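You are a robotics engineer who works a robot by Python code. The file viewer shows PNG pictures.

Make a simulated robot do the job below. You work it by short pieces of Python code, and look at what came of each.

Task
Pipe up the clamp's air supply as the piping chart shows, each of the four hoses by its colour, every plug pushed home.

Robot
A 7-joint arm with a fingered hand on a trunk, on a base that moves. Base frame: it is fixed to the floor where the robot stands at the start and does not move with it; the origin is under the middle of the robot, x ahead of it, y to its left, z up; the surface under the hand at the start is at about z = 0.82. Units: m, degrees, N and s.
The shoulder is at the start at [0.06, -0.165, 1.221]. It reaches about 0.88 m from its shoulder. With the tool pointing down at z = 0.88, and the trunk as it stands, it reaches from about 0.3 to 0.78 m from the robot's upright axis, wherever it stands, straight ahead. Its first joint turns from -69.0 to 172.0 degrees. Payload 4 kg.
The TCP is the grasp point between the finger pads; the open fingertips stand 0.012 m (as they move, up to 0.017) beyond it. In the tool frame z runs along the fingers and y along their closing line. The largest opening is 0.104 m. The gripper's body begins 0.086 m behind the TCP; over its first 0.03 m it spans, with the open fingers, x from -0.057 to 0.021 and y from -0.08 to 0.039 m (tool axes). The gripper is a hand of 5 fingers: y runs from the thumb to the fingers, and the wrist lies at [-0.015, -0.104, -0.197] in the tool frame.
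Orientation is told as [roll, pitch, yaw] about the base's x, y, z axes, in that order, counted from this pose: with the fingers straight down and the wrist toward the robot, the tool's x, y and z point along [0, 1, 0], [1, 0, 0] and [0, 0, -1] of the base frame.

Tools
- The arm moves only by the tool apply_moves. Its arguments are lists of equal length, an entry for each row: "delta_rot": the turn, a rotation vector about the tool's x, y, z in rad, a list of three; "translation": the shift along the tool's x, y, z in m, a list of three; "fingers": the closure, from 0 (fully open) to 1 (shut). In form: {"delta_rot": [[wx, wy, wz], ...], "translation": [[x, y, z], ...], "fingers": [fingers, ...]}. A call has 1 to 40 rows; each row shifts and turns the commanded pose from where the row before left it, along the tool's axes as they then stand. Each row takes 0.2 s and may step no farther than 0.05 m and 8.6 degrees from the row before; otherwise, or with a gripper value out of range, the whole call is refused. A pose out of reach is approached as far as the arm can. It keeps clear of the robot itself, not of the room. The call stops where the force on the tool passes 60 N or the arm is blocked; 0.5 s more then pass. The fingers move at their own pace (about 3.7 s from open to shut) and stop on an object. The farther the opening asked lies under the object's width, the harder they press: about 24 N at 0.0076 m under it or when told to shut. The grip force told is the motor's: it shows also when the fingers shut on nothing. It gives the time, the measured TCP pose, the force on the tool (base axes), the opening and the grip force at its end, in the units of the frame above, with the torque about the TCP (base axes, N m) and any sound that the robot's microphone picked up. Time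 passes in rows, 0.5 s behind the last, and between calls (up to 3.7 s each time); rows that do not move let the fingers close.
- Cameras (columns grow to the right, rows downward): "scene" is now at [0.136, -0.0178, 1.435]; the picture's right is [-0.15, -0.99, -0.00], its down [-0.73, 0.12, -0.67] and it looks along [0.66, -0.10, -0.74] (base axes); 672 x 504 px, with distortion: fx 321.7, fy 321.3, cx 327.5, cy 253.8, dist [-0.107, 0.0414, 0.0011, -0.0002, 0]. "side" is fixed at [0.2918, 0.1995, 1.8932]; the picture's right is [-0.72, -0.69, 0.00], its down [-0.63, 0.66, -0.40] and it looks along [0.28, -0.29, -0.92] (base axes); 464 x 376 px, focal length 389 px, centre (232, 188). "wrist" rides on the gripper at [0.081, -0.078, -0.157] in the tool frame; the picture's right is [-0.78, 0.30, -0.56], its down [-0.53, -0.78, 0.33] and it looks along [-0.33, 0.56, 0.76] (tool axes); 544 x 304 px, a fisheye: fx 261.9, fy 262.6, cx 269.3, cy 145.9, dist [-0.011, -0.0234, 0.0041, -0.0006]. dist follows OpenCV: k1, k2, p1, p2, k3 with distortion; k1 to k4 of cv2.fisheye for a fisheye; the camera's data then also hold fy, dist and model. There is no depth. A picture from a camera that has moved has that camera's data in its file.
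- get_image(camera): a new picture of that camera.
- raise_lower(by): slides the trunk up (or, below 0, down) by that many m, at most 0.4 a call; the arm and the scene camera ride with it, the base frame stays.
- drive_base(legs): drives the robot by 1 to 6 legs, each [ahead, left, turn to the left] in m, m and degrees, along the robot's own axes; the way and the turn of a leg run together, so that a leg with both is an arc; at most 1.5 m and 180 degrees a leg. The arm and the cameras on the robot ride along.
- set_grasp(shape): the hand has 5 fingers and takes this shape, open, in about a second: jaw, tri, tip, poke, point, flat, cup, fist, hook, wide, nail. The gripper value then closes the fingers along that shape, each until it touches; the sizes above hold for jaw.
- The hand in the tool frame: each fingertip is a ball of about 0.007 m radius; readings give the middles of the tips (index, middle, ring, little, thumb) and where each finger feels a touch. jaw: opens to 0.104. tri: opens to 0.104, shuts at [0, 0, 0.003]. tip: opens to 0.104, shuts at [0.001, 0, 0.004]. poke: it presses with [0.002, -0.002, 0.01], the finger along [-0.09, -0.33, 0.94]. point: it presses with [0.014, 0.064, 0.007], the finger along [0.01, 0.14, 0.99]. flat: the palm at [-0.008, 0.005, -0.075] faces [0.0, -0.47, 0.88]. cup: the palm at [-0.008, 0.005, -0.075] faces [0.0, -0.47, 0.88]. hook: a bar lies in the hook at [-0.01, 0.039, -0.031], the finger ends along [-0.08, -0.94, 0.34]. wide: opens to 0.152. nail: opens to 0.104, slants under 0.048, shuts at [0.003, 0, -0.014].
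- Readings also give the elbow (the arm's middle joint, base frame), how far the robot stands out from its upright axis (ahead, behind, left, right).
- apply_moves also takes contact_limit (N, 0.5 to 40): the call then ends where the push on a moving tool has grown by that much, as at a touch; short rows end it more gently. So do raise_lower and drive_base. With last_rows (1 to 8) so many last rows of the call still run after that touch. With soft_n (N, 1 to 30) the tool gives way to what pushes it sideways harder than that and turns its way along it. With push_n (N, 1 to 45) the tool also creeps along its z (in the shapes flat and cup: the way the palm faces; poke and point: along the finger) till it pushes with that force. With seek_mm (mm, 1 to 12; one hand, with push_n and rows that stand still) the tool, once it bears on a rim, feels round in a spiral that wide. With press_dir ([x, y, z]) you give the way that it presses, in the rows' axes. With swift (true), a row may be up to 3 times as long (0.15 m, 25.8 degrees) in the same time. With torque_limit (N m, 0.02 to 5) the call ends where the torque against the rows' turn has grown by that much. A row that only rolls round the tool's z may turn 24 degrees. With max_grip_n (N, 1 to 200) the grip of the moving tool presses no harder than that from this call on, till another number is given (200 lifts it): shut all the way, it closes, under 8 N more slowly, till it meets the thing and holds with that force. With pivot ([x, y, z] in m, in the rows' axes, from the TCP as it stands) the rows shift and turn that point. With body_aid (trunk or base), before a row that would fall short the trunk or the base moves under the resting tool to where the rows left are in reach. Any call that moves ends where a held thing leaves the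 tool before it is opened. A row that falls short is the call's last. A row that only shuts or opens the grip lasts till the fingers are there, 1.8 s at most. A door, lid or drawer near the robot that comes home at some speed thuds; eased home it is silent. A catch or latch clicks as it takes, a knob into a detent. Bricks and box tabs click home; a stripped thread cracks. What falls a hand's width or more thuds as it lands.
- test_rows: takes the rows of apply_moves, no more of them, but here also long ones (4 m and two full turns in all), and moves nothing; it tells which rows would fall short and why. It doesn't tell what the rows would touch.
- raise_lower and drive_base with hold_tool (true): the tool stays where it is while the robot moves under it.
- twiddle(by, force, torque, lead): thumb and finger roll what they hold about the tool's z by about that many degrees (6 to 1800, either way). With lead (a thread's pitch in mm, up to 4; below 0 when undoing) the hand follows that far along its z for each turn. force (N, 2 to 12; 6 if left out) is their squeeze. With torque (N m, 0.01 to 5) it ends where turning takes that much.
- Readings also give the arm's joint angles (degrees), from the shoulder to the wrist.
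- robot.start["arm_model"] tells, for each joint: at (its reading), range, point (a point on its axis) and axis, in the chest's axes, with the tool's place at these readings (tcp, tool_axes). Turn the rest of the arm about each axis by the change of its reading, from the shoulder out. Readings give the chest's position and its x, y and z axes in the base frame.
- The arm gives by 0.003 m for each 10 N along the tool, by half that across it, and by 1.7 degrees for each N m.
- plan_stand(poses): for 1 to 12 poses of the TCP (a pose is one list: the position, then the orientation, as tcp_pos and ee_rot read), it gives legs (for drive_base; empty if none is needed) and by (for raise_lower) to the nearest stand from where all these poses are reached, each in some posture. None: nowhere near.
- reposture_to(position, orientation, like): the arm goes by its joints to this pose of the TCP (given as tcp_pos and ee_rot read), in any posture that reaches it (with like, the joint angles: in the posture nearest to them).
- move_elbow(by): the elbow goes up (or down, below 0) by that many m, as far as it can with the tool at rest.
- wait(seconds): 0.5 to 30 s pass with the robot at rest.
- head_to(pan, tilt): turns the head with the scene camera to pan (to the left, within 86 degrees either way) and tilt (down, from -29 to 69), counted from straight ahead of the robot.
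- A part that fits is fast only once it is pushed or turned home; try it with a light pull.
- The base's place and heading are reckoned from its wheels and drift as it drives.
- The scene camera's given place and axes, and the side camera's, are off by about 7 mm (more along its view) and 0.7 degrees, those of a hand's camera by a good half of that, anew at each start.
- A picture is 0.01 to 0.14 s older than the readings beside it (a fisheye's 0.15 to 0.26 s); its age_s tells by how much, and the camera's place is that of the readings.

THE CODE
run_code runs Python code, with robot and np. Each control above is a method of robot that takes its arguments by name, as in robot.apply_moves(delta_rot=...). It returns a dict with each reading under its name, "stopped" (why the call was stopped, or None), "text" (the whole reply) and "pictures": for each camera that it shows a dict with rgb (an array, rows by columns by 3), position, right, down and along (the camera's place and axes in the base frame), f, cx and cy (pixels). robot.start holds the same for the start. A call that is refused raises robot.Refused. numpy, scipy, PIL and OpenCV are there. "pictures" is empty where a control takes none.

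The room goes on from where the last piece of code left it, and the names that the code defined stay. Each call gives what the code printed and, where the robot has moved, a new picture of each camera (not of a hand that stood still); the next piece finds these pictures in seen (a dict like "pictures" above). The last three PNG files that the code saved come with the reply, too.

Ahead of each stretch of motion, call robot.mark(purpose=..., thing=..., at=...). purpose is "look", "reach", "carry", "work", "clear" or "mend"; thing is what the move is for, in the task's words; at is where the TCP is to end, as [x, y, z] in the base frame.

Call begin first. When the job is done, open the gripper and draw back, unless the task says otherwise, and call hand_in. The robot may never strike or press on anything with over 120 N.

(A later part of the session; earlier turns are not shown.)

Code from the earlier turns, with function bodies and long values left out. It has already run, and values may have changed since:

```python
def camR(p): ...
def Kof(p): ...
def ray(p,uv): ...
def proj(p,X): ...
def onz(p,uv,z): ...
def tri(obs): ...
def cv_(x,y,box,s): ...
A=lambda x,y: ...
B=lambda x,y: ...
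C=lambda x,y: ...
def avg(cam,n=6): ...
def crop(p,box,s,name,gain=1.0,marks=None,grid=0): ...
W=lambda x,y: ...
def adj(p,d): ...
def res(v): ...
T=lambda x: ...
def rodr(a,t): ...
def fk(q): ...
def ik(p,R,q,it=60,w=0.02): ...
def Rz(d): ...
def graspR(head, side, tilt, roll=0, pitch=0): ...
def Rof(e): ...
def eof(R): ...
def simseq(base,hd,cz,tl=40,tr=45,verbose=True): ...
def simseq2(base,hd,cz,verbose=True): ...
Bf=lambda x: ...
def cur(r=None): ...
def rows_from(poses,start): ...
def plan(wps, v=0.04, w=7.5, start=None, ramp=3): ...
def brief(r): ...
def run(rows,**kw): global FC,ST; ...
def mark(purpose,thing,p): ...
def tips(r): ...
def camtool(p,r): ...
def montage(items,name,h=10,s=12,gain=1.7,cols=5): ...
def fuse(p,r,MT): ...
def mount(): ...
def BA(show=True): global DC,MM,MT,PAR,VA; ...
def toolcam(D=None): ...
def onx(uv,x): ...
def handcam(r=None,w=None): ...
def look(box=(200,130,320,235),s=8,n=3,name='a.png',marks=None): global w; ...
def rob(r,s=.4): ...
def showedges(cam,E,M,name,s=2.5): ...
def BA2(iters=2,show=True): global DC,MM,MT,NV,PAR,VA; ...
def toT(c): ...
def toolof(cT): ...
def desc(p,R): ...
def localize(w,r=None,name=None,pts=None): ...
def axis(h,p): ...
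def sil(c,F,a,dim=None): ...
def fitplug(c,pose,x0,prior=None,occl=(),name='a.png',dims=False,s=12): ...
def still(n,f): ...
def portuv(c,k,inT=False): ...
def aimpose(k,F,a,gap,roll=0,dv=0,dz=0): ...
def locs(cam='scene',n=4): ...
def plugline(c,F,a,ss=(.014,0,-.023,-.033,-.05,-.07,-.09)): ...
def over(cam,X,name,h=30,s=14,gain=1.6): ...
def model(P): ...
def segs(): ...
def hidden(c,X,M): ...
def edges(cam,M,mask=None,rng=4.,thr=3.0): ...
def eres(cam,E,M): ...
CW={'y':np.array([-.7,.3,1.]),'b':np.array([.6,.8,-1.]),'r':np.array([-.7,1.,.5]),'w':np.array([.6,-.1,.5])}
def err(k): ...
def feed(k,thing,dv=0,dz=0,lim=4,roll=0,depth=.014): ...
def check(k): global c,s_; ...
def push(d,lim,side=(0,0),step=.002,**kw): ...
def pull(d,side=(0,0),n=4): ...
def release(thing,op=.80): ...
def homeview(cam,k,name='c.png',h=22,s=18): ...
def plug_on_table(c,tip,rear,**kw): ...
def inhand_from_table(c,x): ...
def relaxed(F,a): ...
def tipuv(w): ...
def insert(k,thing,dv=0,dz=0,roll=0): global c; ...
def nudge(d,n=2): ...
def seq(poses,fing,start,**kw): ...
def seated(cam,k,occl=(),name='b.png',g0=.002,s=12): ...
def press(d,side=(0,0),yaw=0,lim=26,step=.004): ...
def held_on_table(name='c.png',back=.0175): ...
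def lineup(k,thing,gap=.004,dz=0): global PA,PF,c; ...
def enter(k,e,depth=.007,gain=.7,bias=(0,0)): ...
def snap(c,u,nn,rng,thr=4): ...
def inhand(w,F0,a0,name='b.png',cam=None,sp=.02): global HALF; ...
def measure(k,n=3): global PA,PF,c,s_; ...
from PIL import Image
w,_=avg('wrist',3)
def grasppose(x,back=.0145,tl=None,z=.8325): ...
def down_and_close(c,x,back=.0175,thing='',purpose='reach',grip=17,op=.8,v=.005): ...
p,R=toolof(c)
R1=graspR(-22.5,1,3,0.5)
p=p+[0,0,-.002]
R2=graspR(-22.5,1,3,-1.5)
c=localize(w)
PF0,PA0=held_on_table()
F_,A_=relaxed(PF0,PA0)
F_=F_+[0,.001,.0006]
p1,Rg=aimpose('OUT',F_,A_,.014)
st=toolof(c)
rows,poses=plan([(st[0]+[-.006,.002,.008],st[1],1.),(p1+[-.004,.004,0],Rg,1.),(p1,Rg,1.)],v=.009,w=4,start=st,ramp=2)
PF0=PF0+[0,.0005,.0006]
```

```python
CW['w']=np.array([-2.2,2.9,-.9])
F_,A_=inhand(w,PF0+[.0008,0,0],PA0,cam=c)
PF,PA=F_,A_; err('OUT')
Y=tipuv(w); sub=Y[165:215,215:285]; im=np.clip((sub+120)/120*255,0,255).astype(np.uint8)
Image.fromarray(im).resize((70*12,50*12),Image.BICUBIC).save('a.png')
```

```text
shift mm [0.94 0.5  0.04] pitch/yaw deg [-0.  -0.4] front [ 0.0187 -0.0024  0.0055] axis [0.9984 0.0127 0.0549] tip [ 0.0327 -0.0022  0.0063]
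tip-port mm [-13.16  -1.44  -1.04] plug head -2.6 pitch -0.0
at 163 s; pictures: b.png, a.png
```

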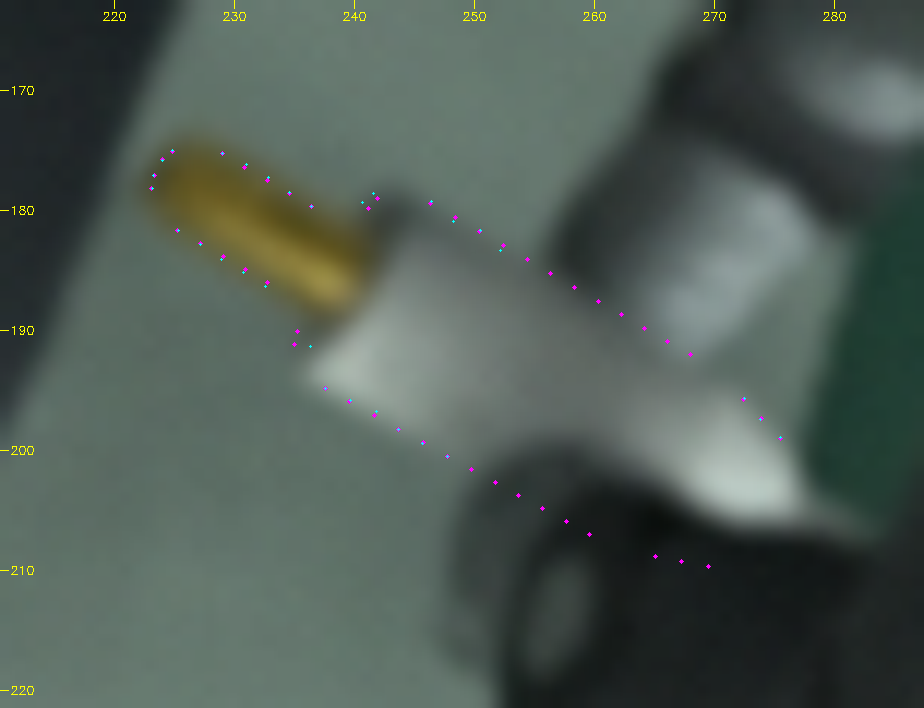

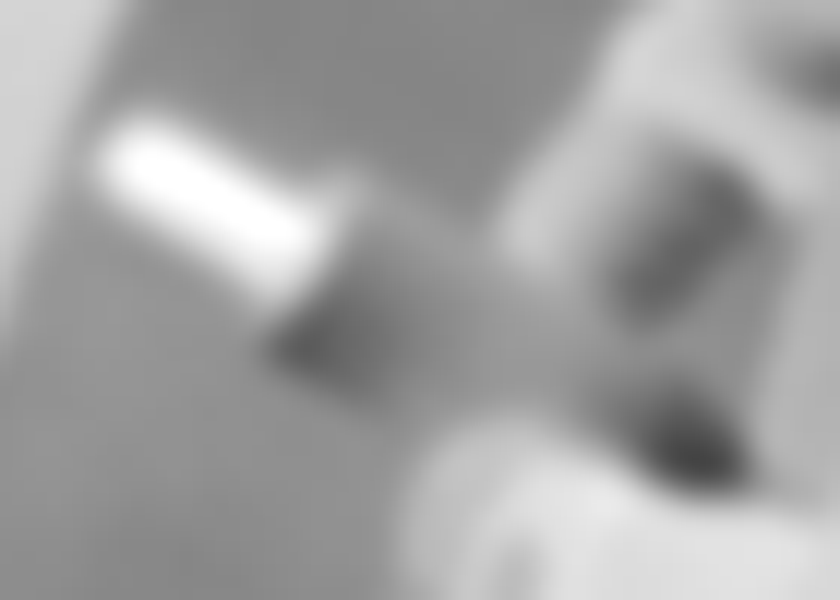

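```python
PF0,PA0=PF.copy(),PA.copy()
e=lineup('OUT','white hose plug into regulator OUT',.004,.0002)
if abs(e[1])<2 and abs(e[2])<2:
    e=enter('OUT',e,depth=.008,bias=(.0003,.0002))
```

```text
stopped: None | T [0.7014 0.3065 0.8646] head 0.5 pitch 3.0 roll 0.1 F [-0.2 -0.4  0.2]
  clock: 164.1 | wrist_torque: [-0.02, 0.0, 0.03] | grip_width: 0.0104 | gripper_force: 15.6 | fingertips: [[0.0008, 0.0096, 0.0031], [-0.0078, -0.0018, -0.058], [-0.0247, -0.004, -0.0639], [-0.0374, -0.0049, -0.0705], [0.0005, -0.012, 0.0021]] | touch: [[0.0008, 0.0053, 0.0038], -, -, -, [0.0008, -0.0066, 0.0031]] | joint angles: [80.9, 12.1, -104.2, 69.4, -108.3, 105.6, -19.7] | elbow: [0.5598, 0.0323, 1.1636] | joints allow a turn about the tool's z of: [200.0, -140.0] | chest position: [0.1737, 0.2463, 1.2205]
seen pose [0.7008 0.3062 0.8641] head 0.5 pitch 3.1 roll 0.1 edges 163 inl 119 n [ 0.6  0.1  0.3  0.6 -1.5  0.8]
tip-port mm [-3.04 -0.87  0.48] plug head -0.2 pitch -0.1
stopped: stopped in row 6: the force on the tool changed by as much as was asked; the commanded pose now lies on the row's line, as far along as the tool got | T [0.7096 0.3071 0.8626] head 0.5 pitch 2.9 roll 0.1 F [-1.5 -0.8 -0.3]
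  clock: 167.4 | wrist_torque: [0.0, -0.01, -0.04] | grip_width: 0.011 | gripper_force: 15.6 | fingertips: [[0.0008, 0.0096, 0.0031], [-0.0078, -0.0018, -0.058], [-0.0247, -0.004, -0.0639], [-0.0374, -0.0049, -0.0705], [-0.0005, -0.0134, 0.002]] | touch: [[0.0007, 0.005, 0.0043], -, -, -, [0.0004, -0.0083, 0.0034]] | joint angles: [80.8, 11.1, -104.3, 66.7, -108.5, 105.1, -21.3] | elbow: [0.5627, 0.0363, 1.1612] | joints allow a turn about the tool's z of: [210.0, -140.0] | chest position: [0.1722, 0.2464, 1.2201] | stopped in row 6: the force on the tool changed by as much as was asked; the commanded pose now lies on the row's line, as far along as the tool got
seen pose [0.7082 0.3072 0.8629] head 0.4 pitch 3.0 roll 0.1 edges 160 inl 131 n [ 1.   0.4 -0.   0.7 -1.2  1.2]
tip-port mm [ 4.35  0.11 -0.68] plug head -0.3 pitch -0.2
at 167 s; pictures: scene, wrist, side, a.png, c.png
```

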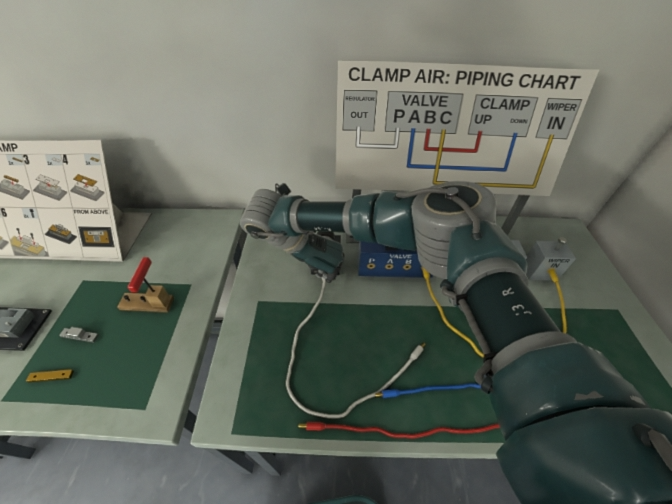

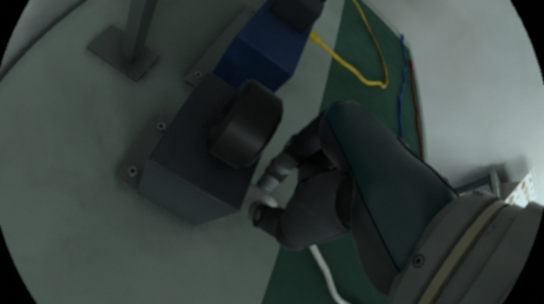

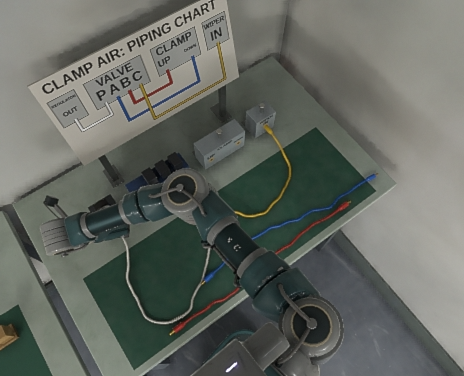

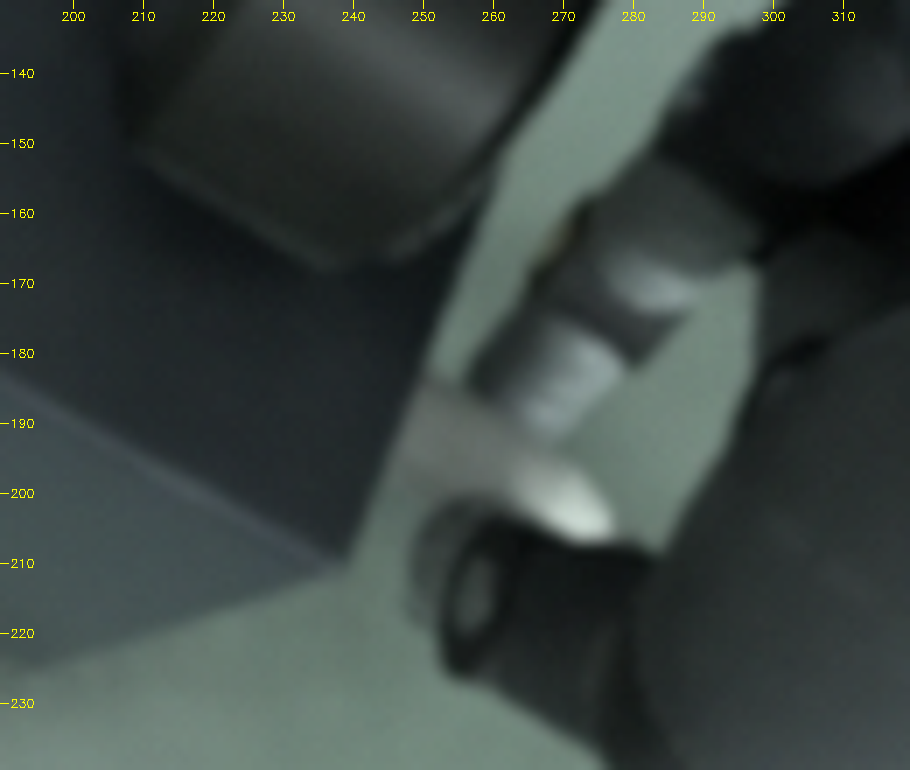

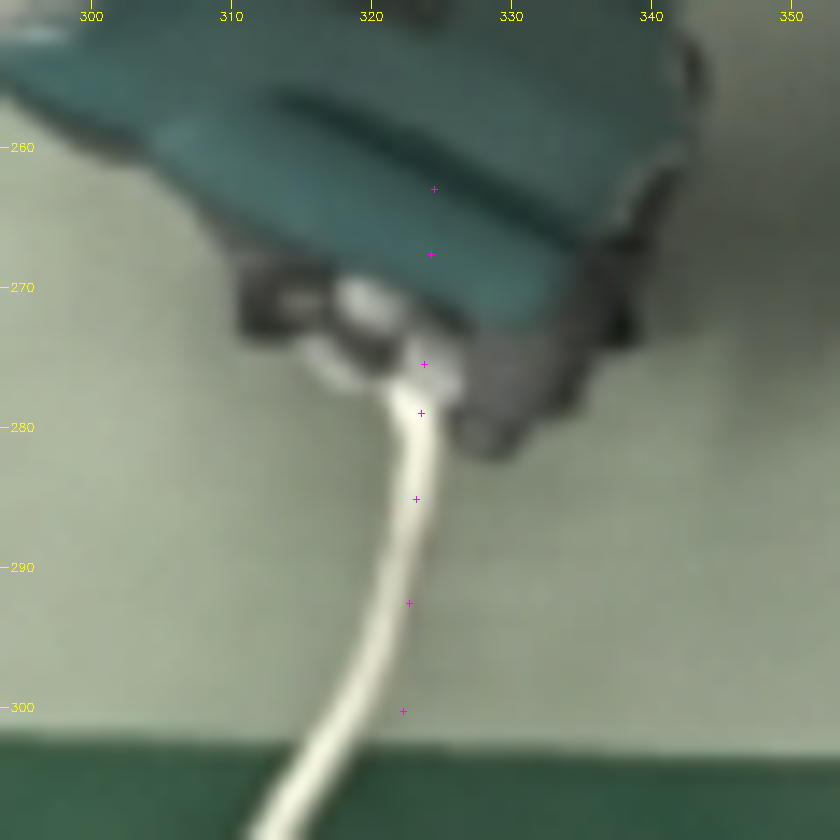

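```python
r=press(.020,side=(0,0),yaw=-6,lim=22)
e=check('OUT')
```

```text
stopped: None | T [0.7203 0.3077 0.8638] head -5.3 pitch 2.3 roll -0.1 F [-18.4  -3.4   5. ]
  clock: 168.7 | wrist_torque: [-0.03, 0.07, -0.16] | grip_width: 0.0085 | gripper_force: 24.0 | fingertips: [[0.0008, 0.0096, 0.0031], [-0.0078, -0.0018, -0.058], [-0.0247, -0.004, -0.0639], [-0.0374, -0.0049, -0.0705], [-0.0071, -0.0089, 0.0004]] | touch: [[0.0014, 0.0051, 0.0039], -, -, -, [-0.0057, -0.006, 0.0037]] | joint angles: [80.1, 7.9, -103.5, 57.3, -106.7, 105.9, -22.4] | elbow: [0.5622, 0.0584, 1.1549] | joints allow a turn about the tool's z of: [60.0, -150.0] | chest position: [0.169, 0.2476, 1.2199]
seen pose [0.7197 0.307  0.8641] head -5.5 pitch 2.4 roll -0.2 edges 112 inl 89 n [ 1.6 -0.   1.   0.6 -0.4  1.6]
tip-port mm [15.83 -3.59  0.1 ] plug head -6.2 pitch -0.7
at 170 s; pictures: scene, wrist, side, a.png, c.png
```

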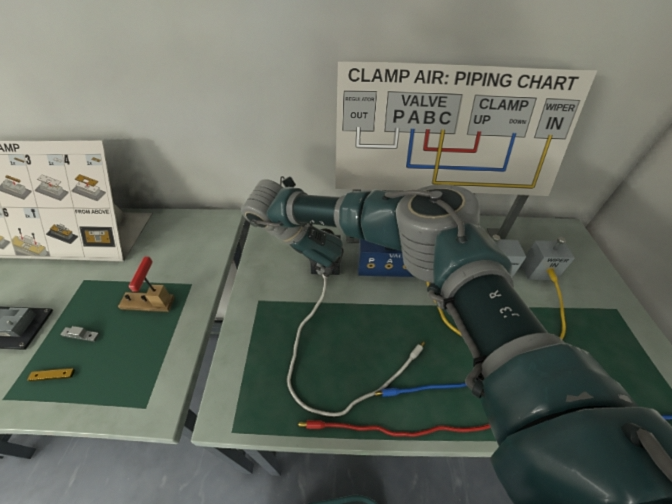

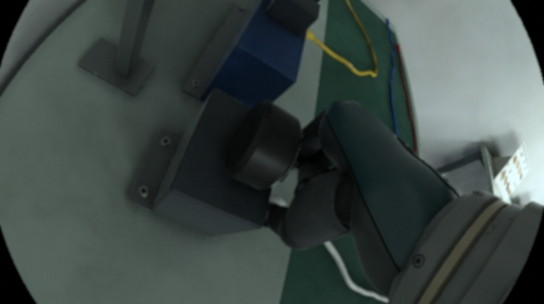

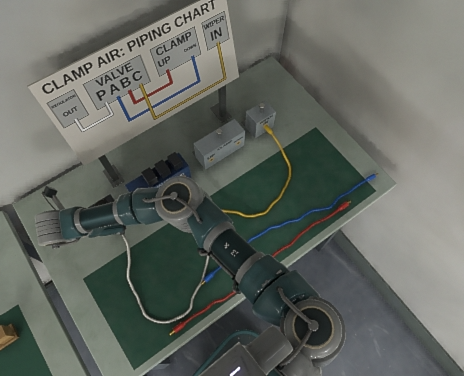

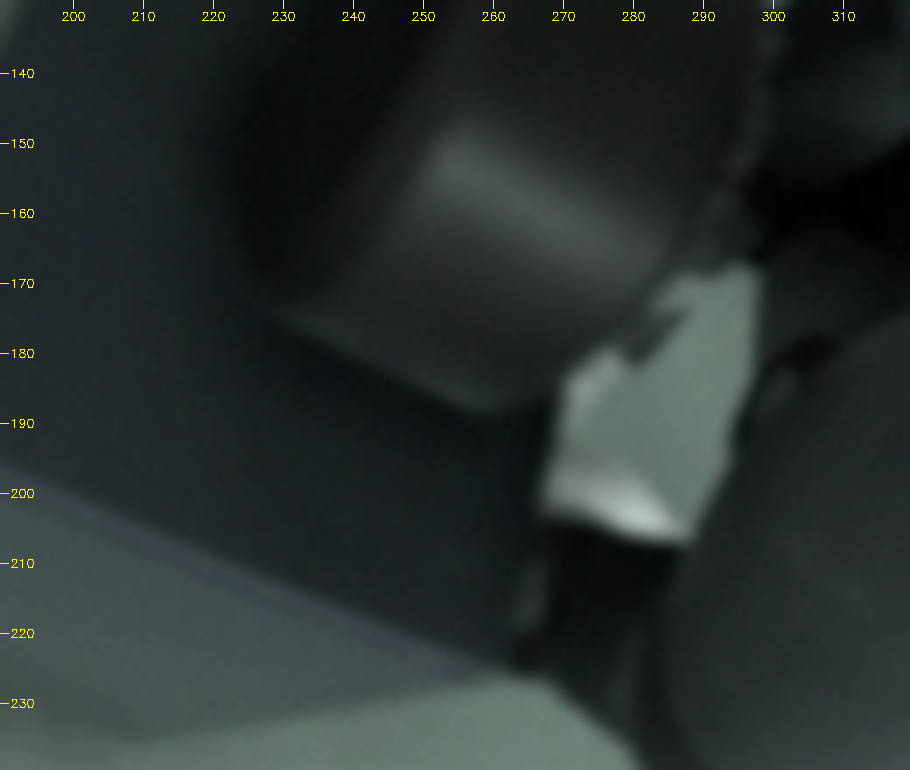

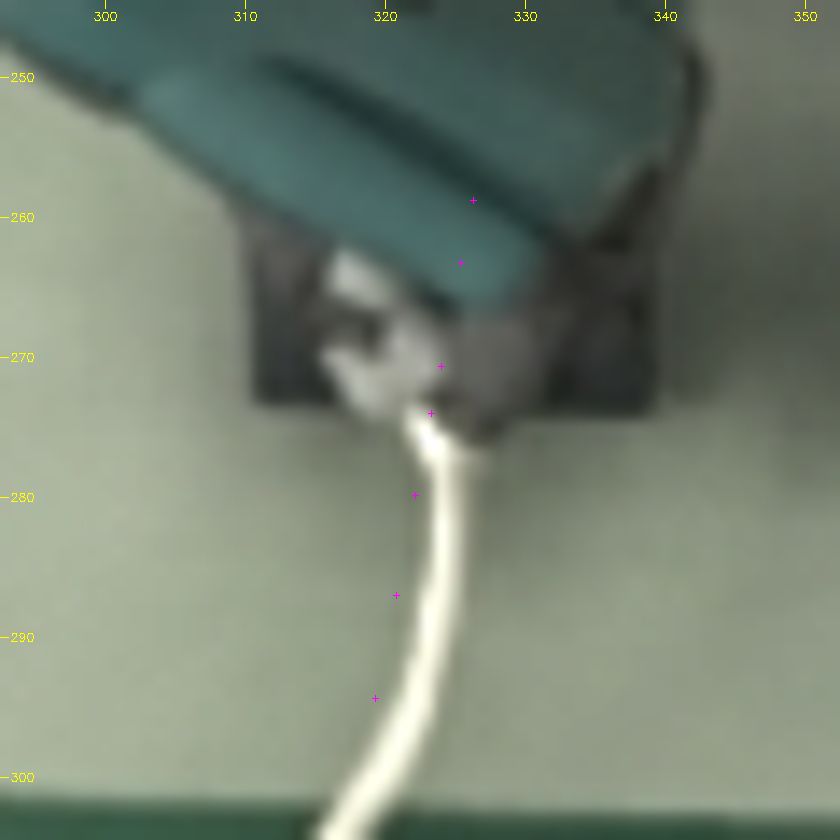

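```python
r=press(.003,side=(-.0008,.0004),yaw=-8,lim=8,step=.001)
e=check('OUT')
```

```text
stopped: None | T [0.7255 0.3063 0.8636] head -13.6 pitch 2.5 roll 0.0 F [-20.   -2.4   4.8]
  clock: 170.7 | wrist_torque: [-0.03, 0.08, -0.15] | grip_width: 0.0086 | gripper_force: 23.8 | fingertips: [[0.0008, 0.0096, 0.0031], [-0.0078, -0.0018, -0.058], [-0.0247, -0.004, -0.0639], [-0.0374, -0.0049, -0.0705], [-0.0121, -0.0065, -0.0009]] | touch: [[-0.0004, 0.0061, 0.0037], -, -, -, [-0.0109, -0.0028, 0.0008]] | joint angles: [79.2, 5.7, -102.0, 50.3, -104.6, 107.6, -19.2] | elbow: [0.563, 0.0708, 1.1511] | joints allow a turn about the tool's z of: [40.0, -150.0] | chest position: [0.1695, 0.2476, 1.2199]
seen pose [0.7237 0.3059 0.8637] head -13.8 pitch 2.6 roll -0.1 edges 97 inl 76 n [ 1.3  0.2  1.1 -0.5  0.4  1.1]
tip-port mm [19.36 -9.38 -0.22] plug head -14.4 pitch -0.6
at 171 s; pictures: scene, wrist, side, a.png, c.png
```

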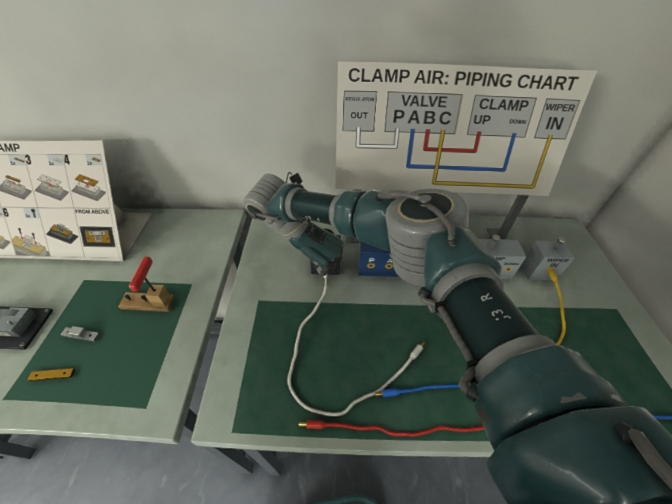

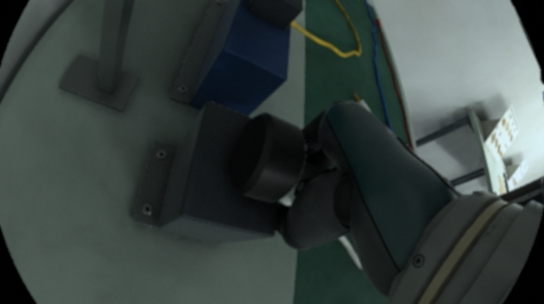

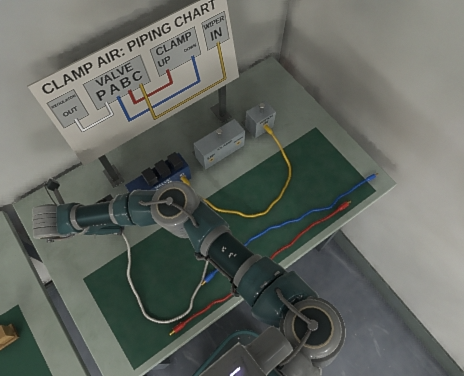

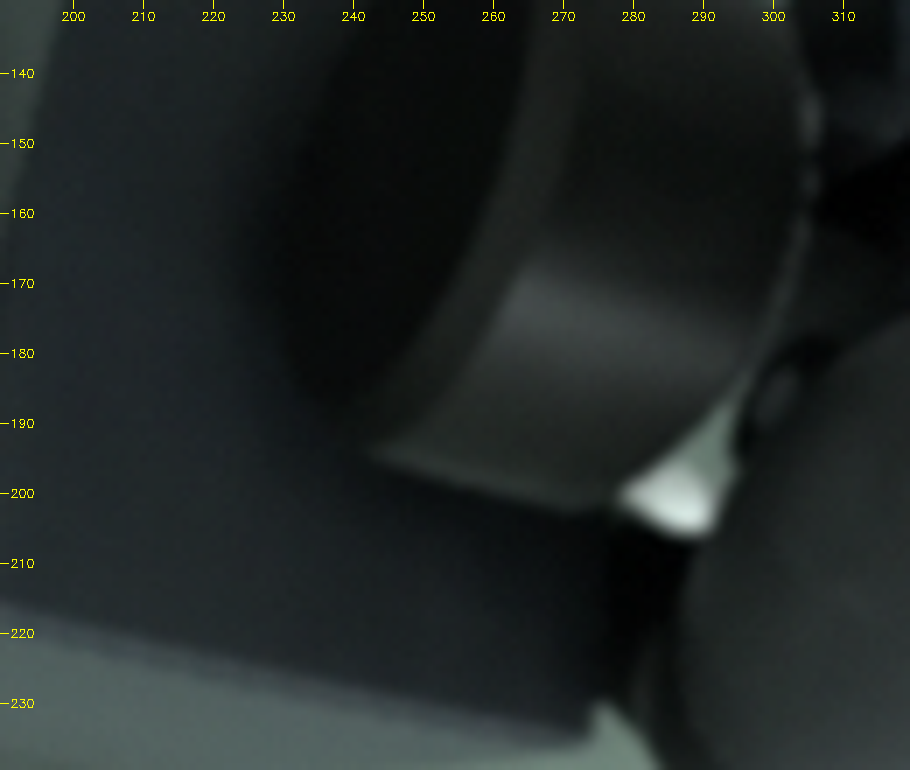

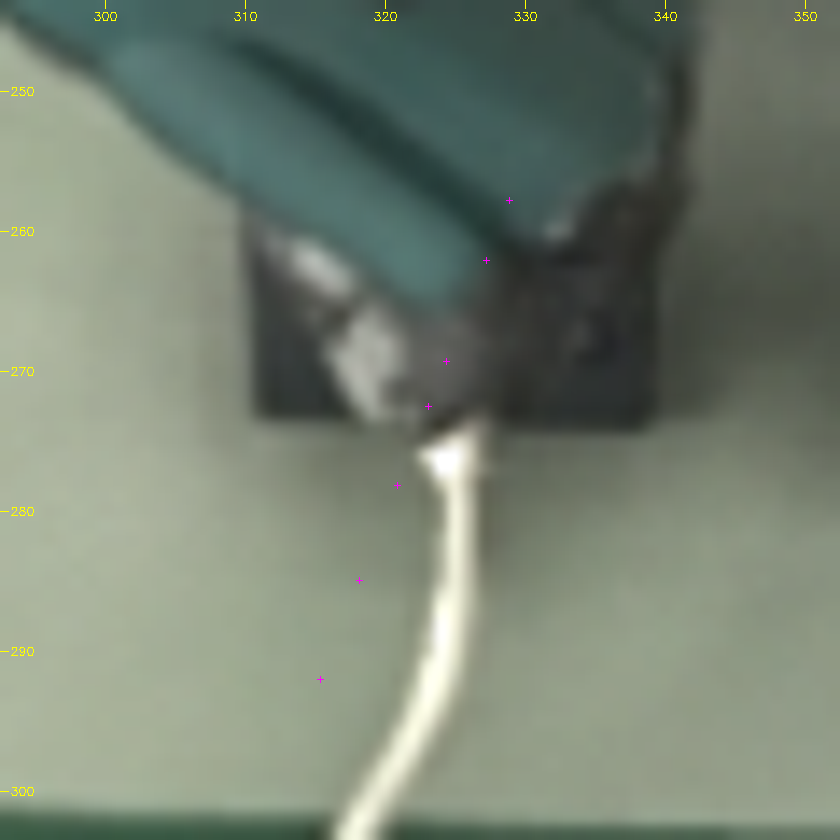

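```python
p,R=toolof(c)
pc=p+np.array([.0045,.0005,-.0012])   # commanded pose, estimated from the load
R1=graspR(-15,1,5,0)
pt=np.array([.7045,.3096,.859])-R1@[0,-.0022,.0030]
mark('work','white hose plug into regulator OUT',pt); print(pt)
a=pc+[-.003,0,0]; b=pc+[-.006,0,0]
seq([(a,R),(b,R),(b,R)],[1.,1.,.82],(pc,R))
seq([(b+(pt-b)*f,R1 if f>.5 else R) for f in (.3,.7,1.)],[.82]*3,(b,R))
look((190,130,320,240),7); c=localize(w); s_=locs(); homeview(s_,'OUT','c.png'); homeview(c,'OUT','b.png',h=32,s=13)
```

```text
[0.7037 0.3075 0.862 ]
stopped: None | T [0.7265 0.3062 0.8624] head -13.5 pitch 3.2 roll -0.0 F [-0.   0.6  0.5]
  clock: 172.7 | wrist_torque: [-0.02, -0.02, 0.02] | grip_width: 0.019 | gripper_force: 0.1 | fingertips: [[0.001, 0.0138, 0.0038], [-0.0086, -0.0015, -0.0585], [-0.0247, -0.004, -0.0639], [-0.0374, -0.0049, -0.0705], [-0.0121, -0.0128, -0.0012]] | joint angles: [79.5, 6.6, -101.9, 52.7, -104.8, 107.5, -17.6] | elbow: [0.5636, 0.0623, 1.1547] | joints allow a turn about the tool's z of: [190.0, -150.0] | chest position: [0.1737, 0.2467, 1.2202]
stopped: None | T [0.7082 0.3068 0.8625] head -14.4 pitch 5.6 roll 0.3 F [ 0.5 -0.1 -0.1]
  clock: 173.8 | wrist_torque: [0.04, -0.01, -0.01] | grip_width: 0.0194 | gripper_force: 0.1 | fingertips: [[0.0017, 0.0159, 0.004], [-0.0077, -0.0043, -0.0513], [-0.0249, -0.0063, -0.06], [-0.0359, -0.0072, -0.0649], [-0.0034, -0.0171, 0.0022]] | joint angles: [79.4, 9.1, -101.8, 60.6, -105.0, 108.2, -10.0] | elbow: [0.5628, 0.0512, 1.1564] | joints allow a turn about the tool's z of: [190.0, -160.0] | chest position: [0.1733, 0.2466, 1.2202]
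seen pose [0.7084 0.3066 0.8633] head -14.5 pitch 5.6 roll 0.2 edges 107 inl 85 n [-0.4 -0.5 -0.4  1.4  2.5  0.8]
at 174 s; pictures: scene, wrist, side, a.png, c.png, b.png
```

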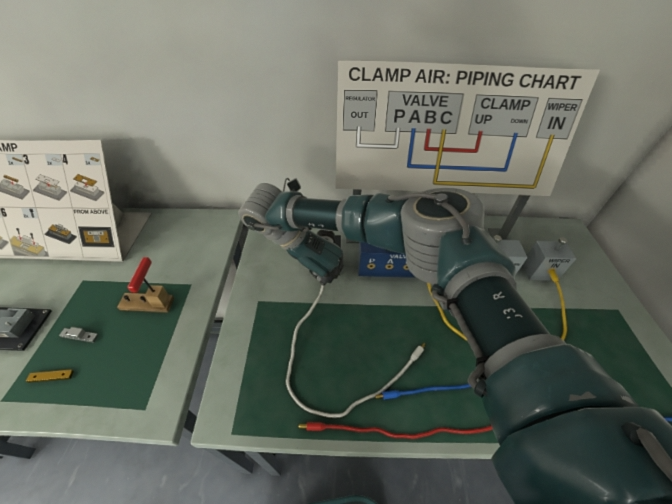

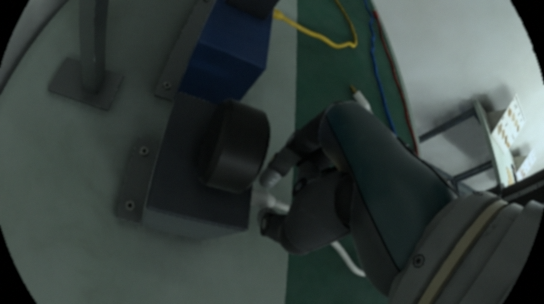

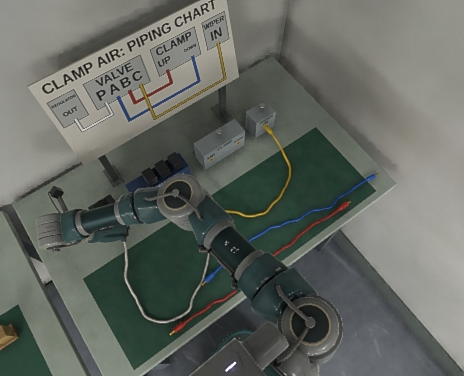

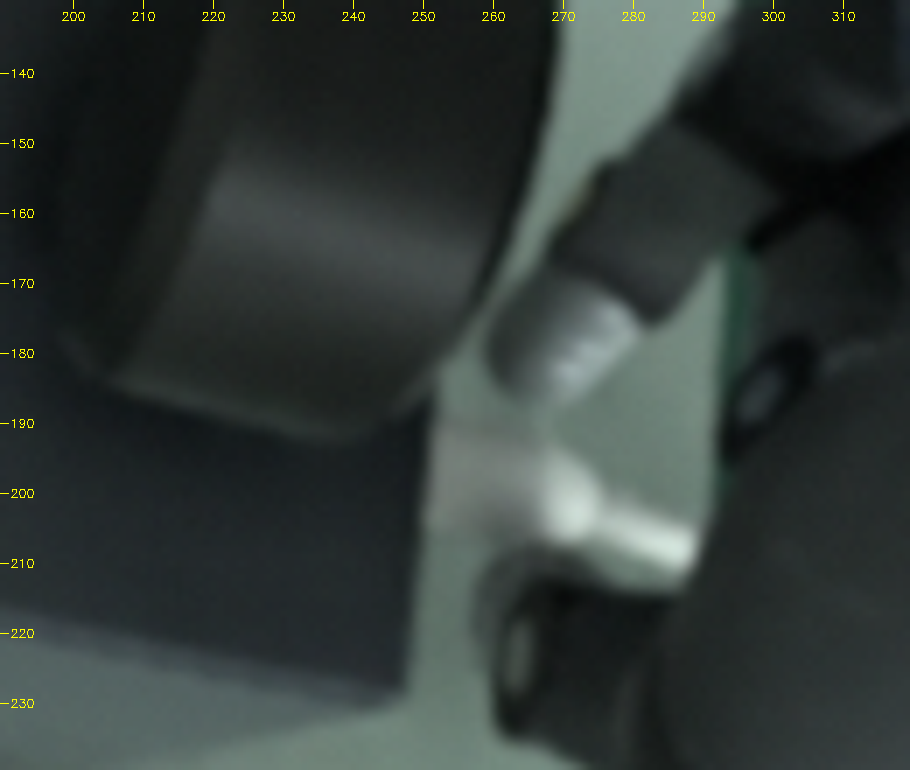

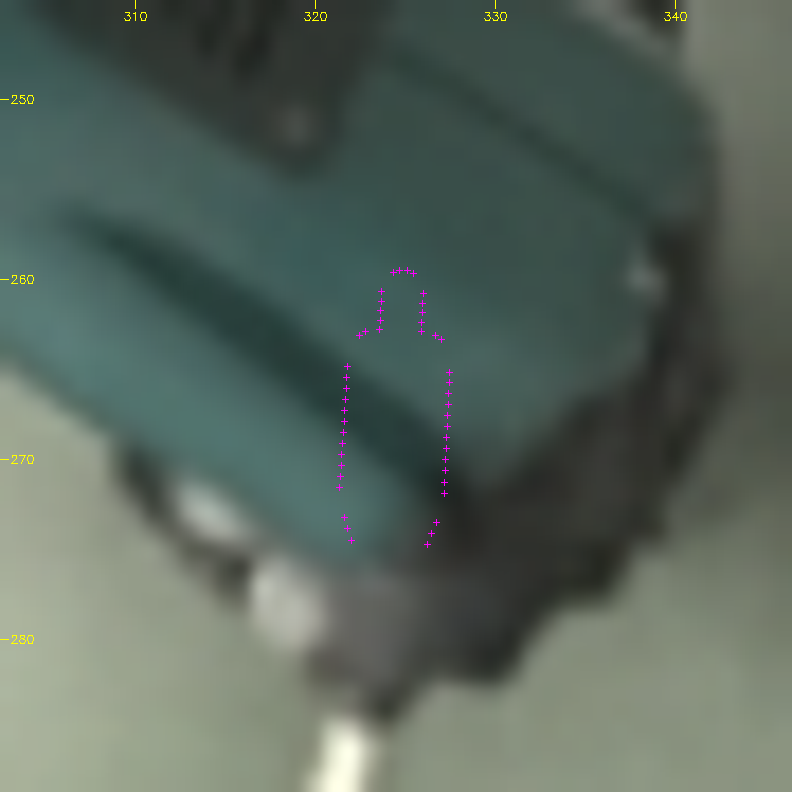

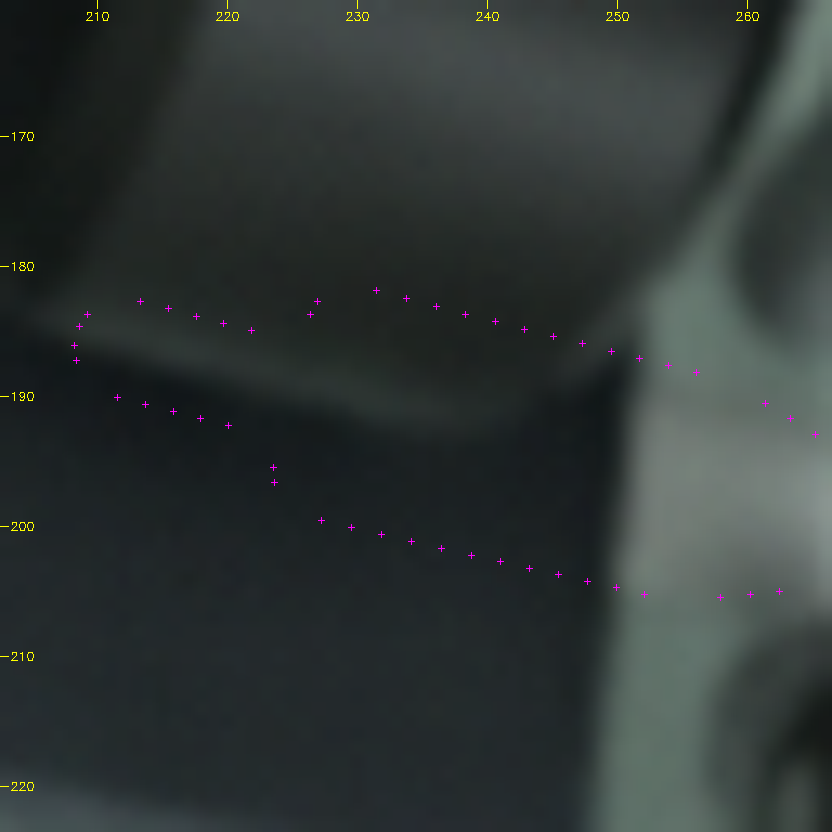

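```python
p,R=toolof(c)
R1=graspR(-17,1,5.5,0)
pt=np.array([.7035,.3075,.8618])
seq([((p+pt)/2,R1),(pt,R1),(pt,R1),(pt,R1)],[.82,.82,.82,1.],(p,R),max_grip_n=200)
look((220,160,310,240),10); c=localize(w)
```

```text
stopped: None | T [0.7032 0.3076 0.8606] head -17.2 pitch 5.2 roll 0.3 F [-3.4 -1.2  0.7]
  clock: 176.4 | mean force: [-0.69, 0.2, 0.19] | wrist_torque: [0.0, 0.02, 0.03] | grip_width: 0.0072 | gripper_force: 23.9 | fingertips: [[0.0025, 0.0052, 0.0032], [-0.0086, -0.004, -0.0525], [-0.0247, -0.0066, -0.0603], [-0.0355, -0.0071, -0.0675], [-0.0023, -0.0129, 0.0024]] | touch: [[0.002, 0.002, 0.0022], -, -, -, [0.0002, -0.0094, 0.001]] | joint angles: [80.3, 8.4, -104.5, 59.7, -100.8, 107.1, -7.5] | elbow: [0.5625, 0.0541, 1.1593] | joints allow a turn about the tool's z of: [180.0, -160.0] | chest position: [0.171, 0.2459, 1.222]
seen pose [0.7016 0.3076 0.8603] head -17.3 pitch 5.2 roll 0.3 edges 126 inl 97 n [ 1.   0.   1.1 -0.8 -0.5  1. ]
at 176 s; pictures: scene, wrist, side, a.png
```

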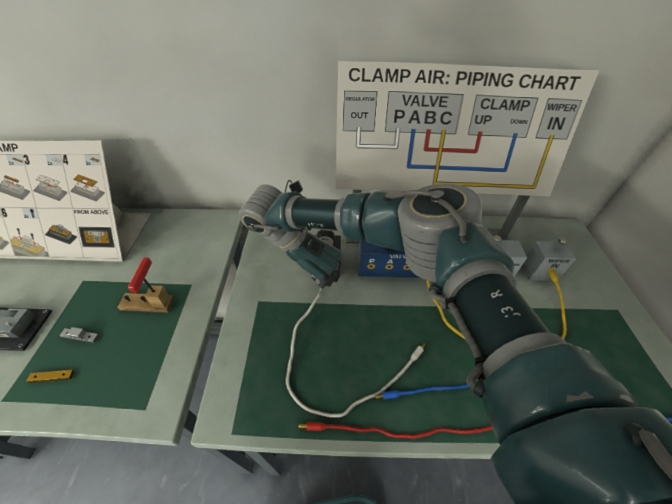

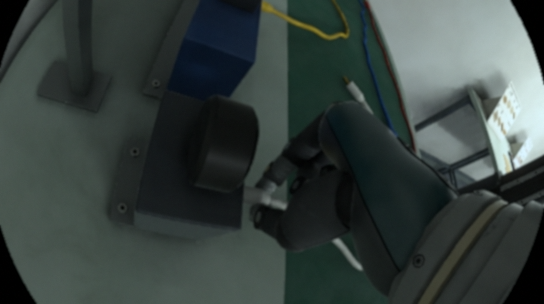

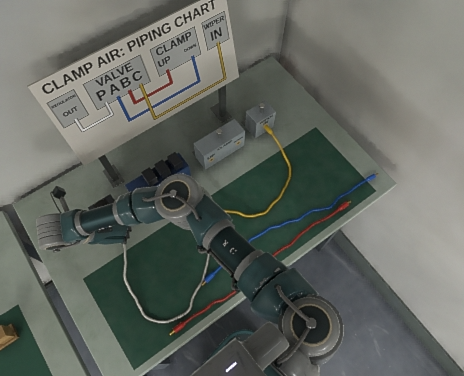

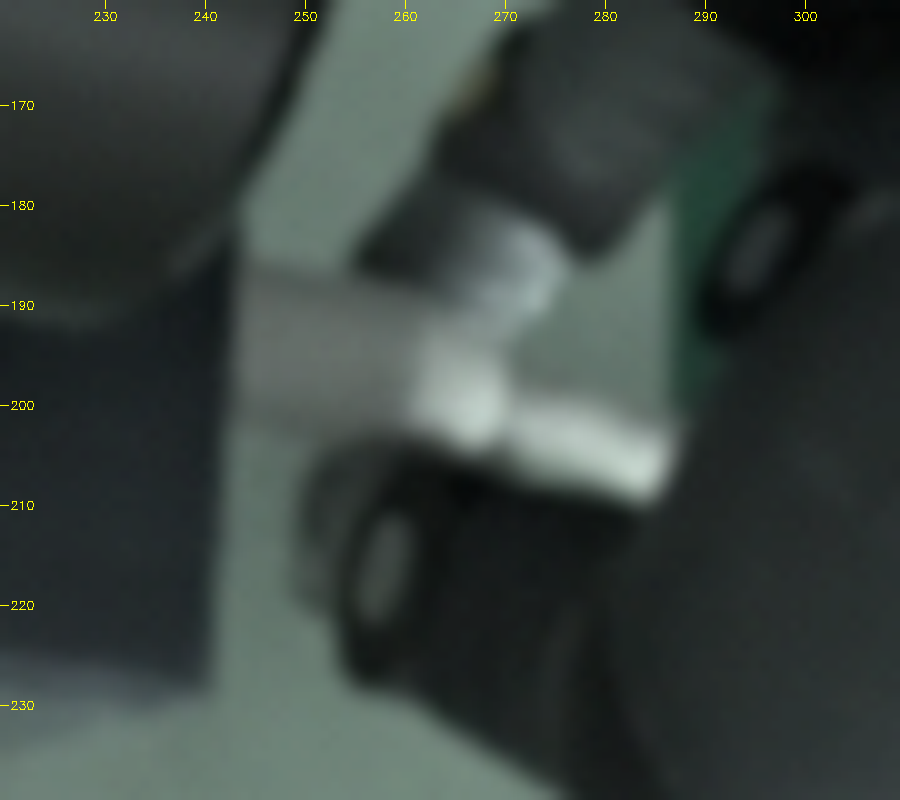

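```python
r=press(.016,side=(0,.0006),yaw=0,lim=21)
look((220,160,310,240),10); c=localize(w); homeview(c,'OUT','b.png',h=45,s=10);
```

```text
stopped: None | T [0.7131 0.3096 0.8587] head -17.2 pitch 4.7 roll 0.1 F [-15.8  -2.6  -0.5]
  clock: 177.6 | wrist_torque: [0.02, 0.03, -0.11] | grip_width: 0.0027 | gripper_force: 24.5 | fingertips: [[0.0005, 0.0091, 0.0057], [-0.0089, -0.0023, -0.0577], [-0.0248, -0.0049, -0.0654], [-0.0373, -0.0062, -0.0707], [-0.0039, -0.0086, 0.0013]] | touch: [[0.0012, 0.0055, 0.0028], -, -, -, [-0.0016, -0.0059, 0.0003]] | joint angles: [80.1, 6.2, -104.8, 54.1, -101.0, 106.6, -11.3] | elbow: [0.5662, 0.0665, 1.1559] | joints allow a turn about the tool's z of: [190.0, -160.0] | chest position: [0.1696, 0.2457, 1.2204] | heard: snap
seen pose [0.7108 0.3088 0.8596] head -17.3 pitch 4.8 roll 0.1 edges 93 inl 66 n [ 2.  -1.   1.5 -0.2 -0.1  1.5]
at 178 s; pictures: scene, wrist, side, a.png, b.png
```

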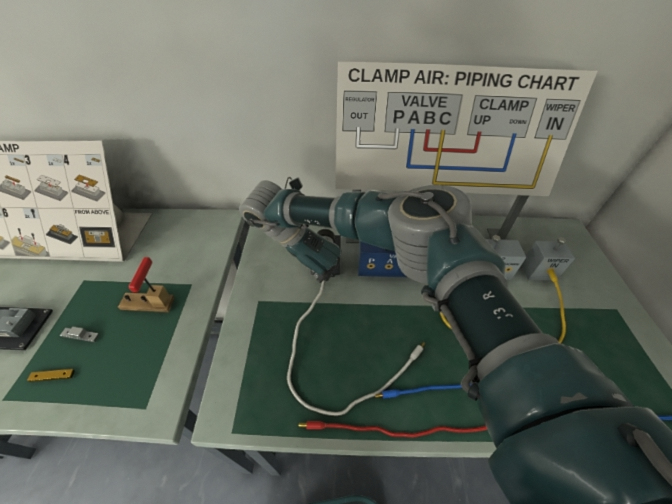

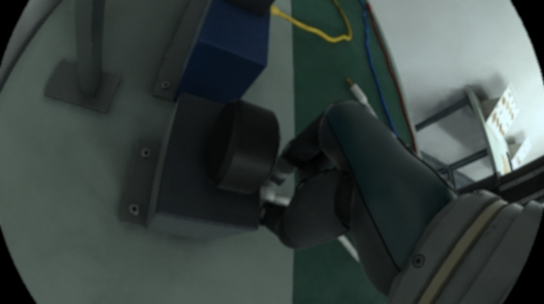

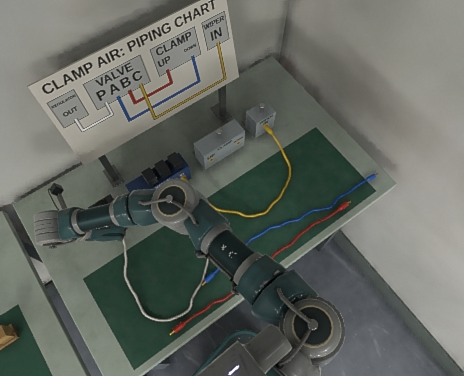

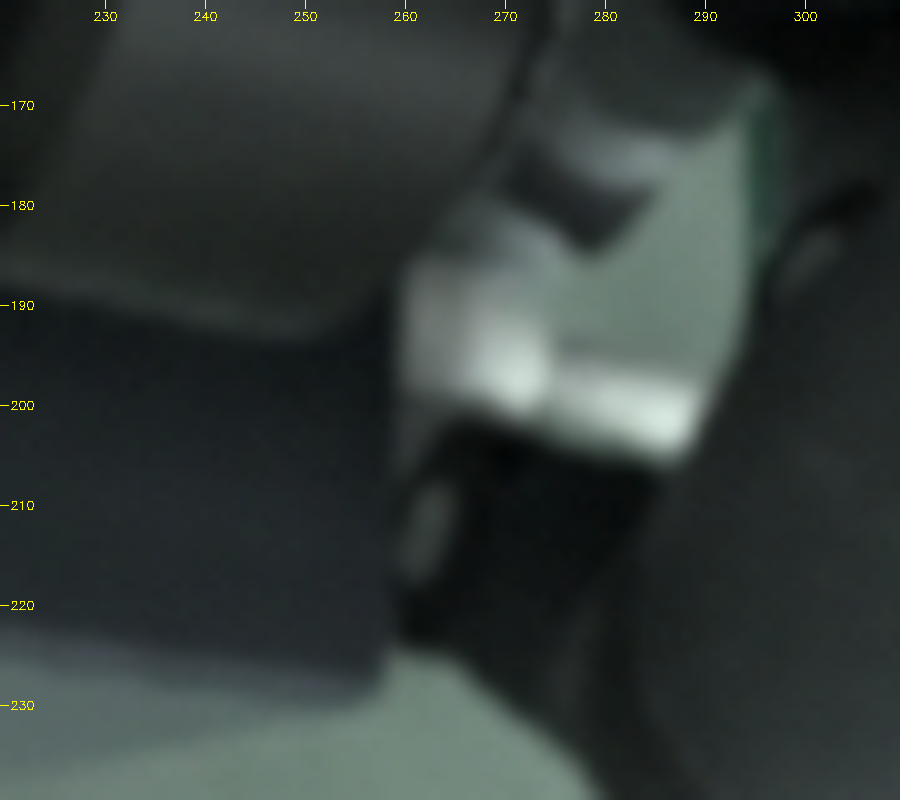

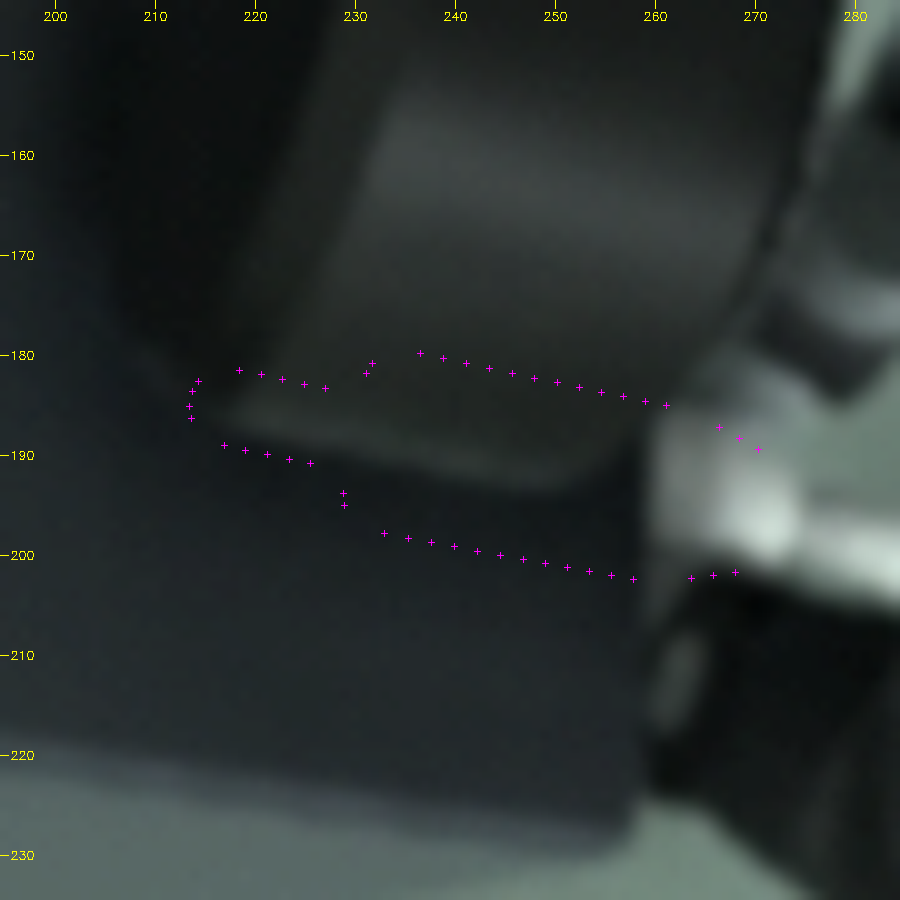

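```python
r=pull(.0105)
look((220,160,310,240),10); c=localize(w); homeview(c,'OUT','b.png',h=45,s=10)
s_=locs(); crop(s_,(270,320,450,450),6,'c.png',1.3,None,10);
```

```text
stopped: None | T [0.709  0.3081 0.861 ] head -17.3 pitch 5.4 roll 0.2 F [ 1.1 -1.6  0.8]
  clock: 178.9 | wrist_torque: [-0.01, 0.0, 0.02] | grip_width: 0.0013 | gripper_force: 19.2 | fingertips: [[0.0021, 0.0068, 0.0044], [-0.0092, -0.002, -0.0583], [-0.025, -0.0041, -0.0668], [-0.0373, -0.0062, -0.0707], [-0.002, -0.0113, 0.0022]] | touch: [[0.0018, 0.0045, 0.0027], -, -, -, [-0.0005, -0.0065, 0.0024]] | joint angles: [80.4, 7.7, -104.6, 58.0, -101.0, 106.9, -8.6] | elbow: [0.5607, 0.0575, 1.16] | joints allow a turn about the tool's z of: [190.0, -160.0] | chest position: [0.174, 0.246, 1.2214]
seen pose [0.7087 0.3085 0.8603] head -17.3 pitch 5.5 roll 0.4 edges 93 inl 63 n [ 0.3  0.4  0.5 -1.4 -2.3  0.2]
at 179 s; pictures: scene, wrist, side, a.png, b.png, c.png
```

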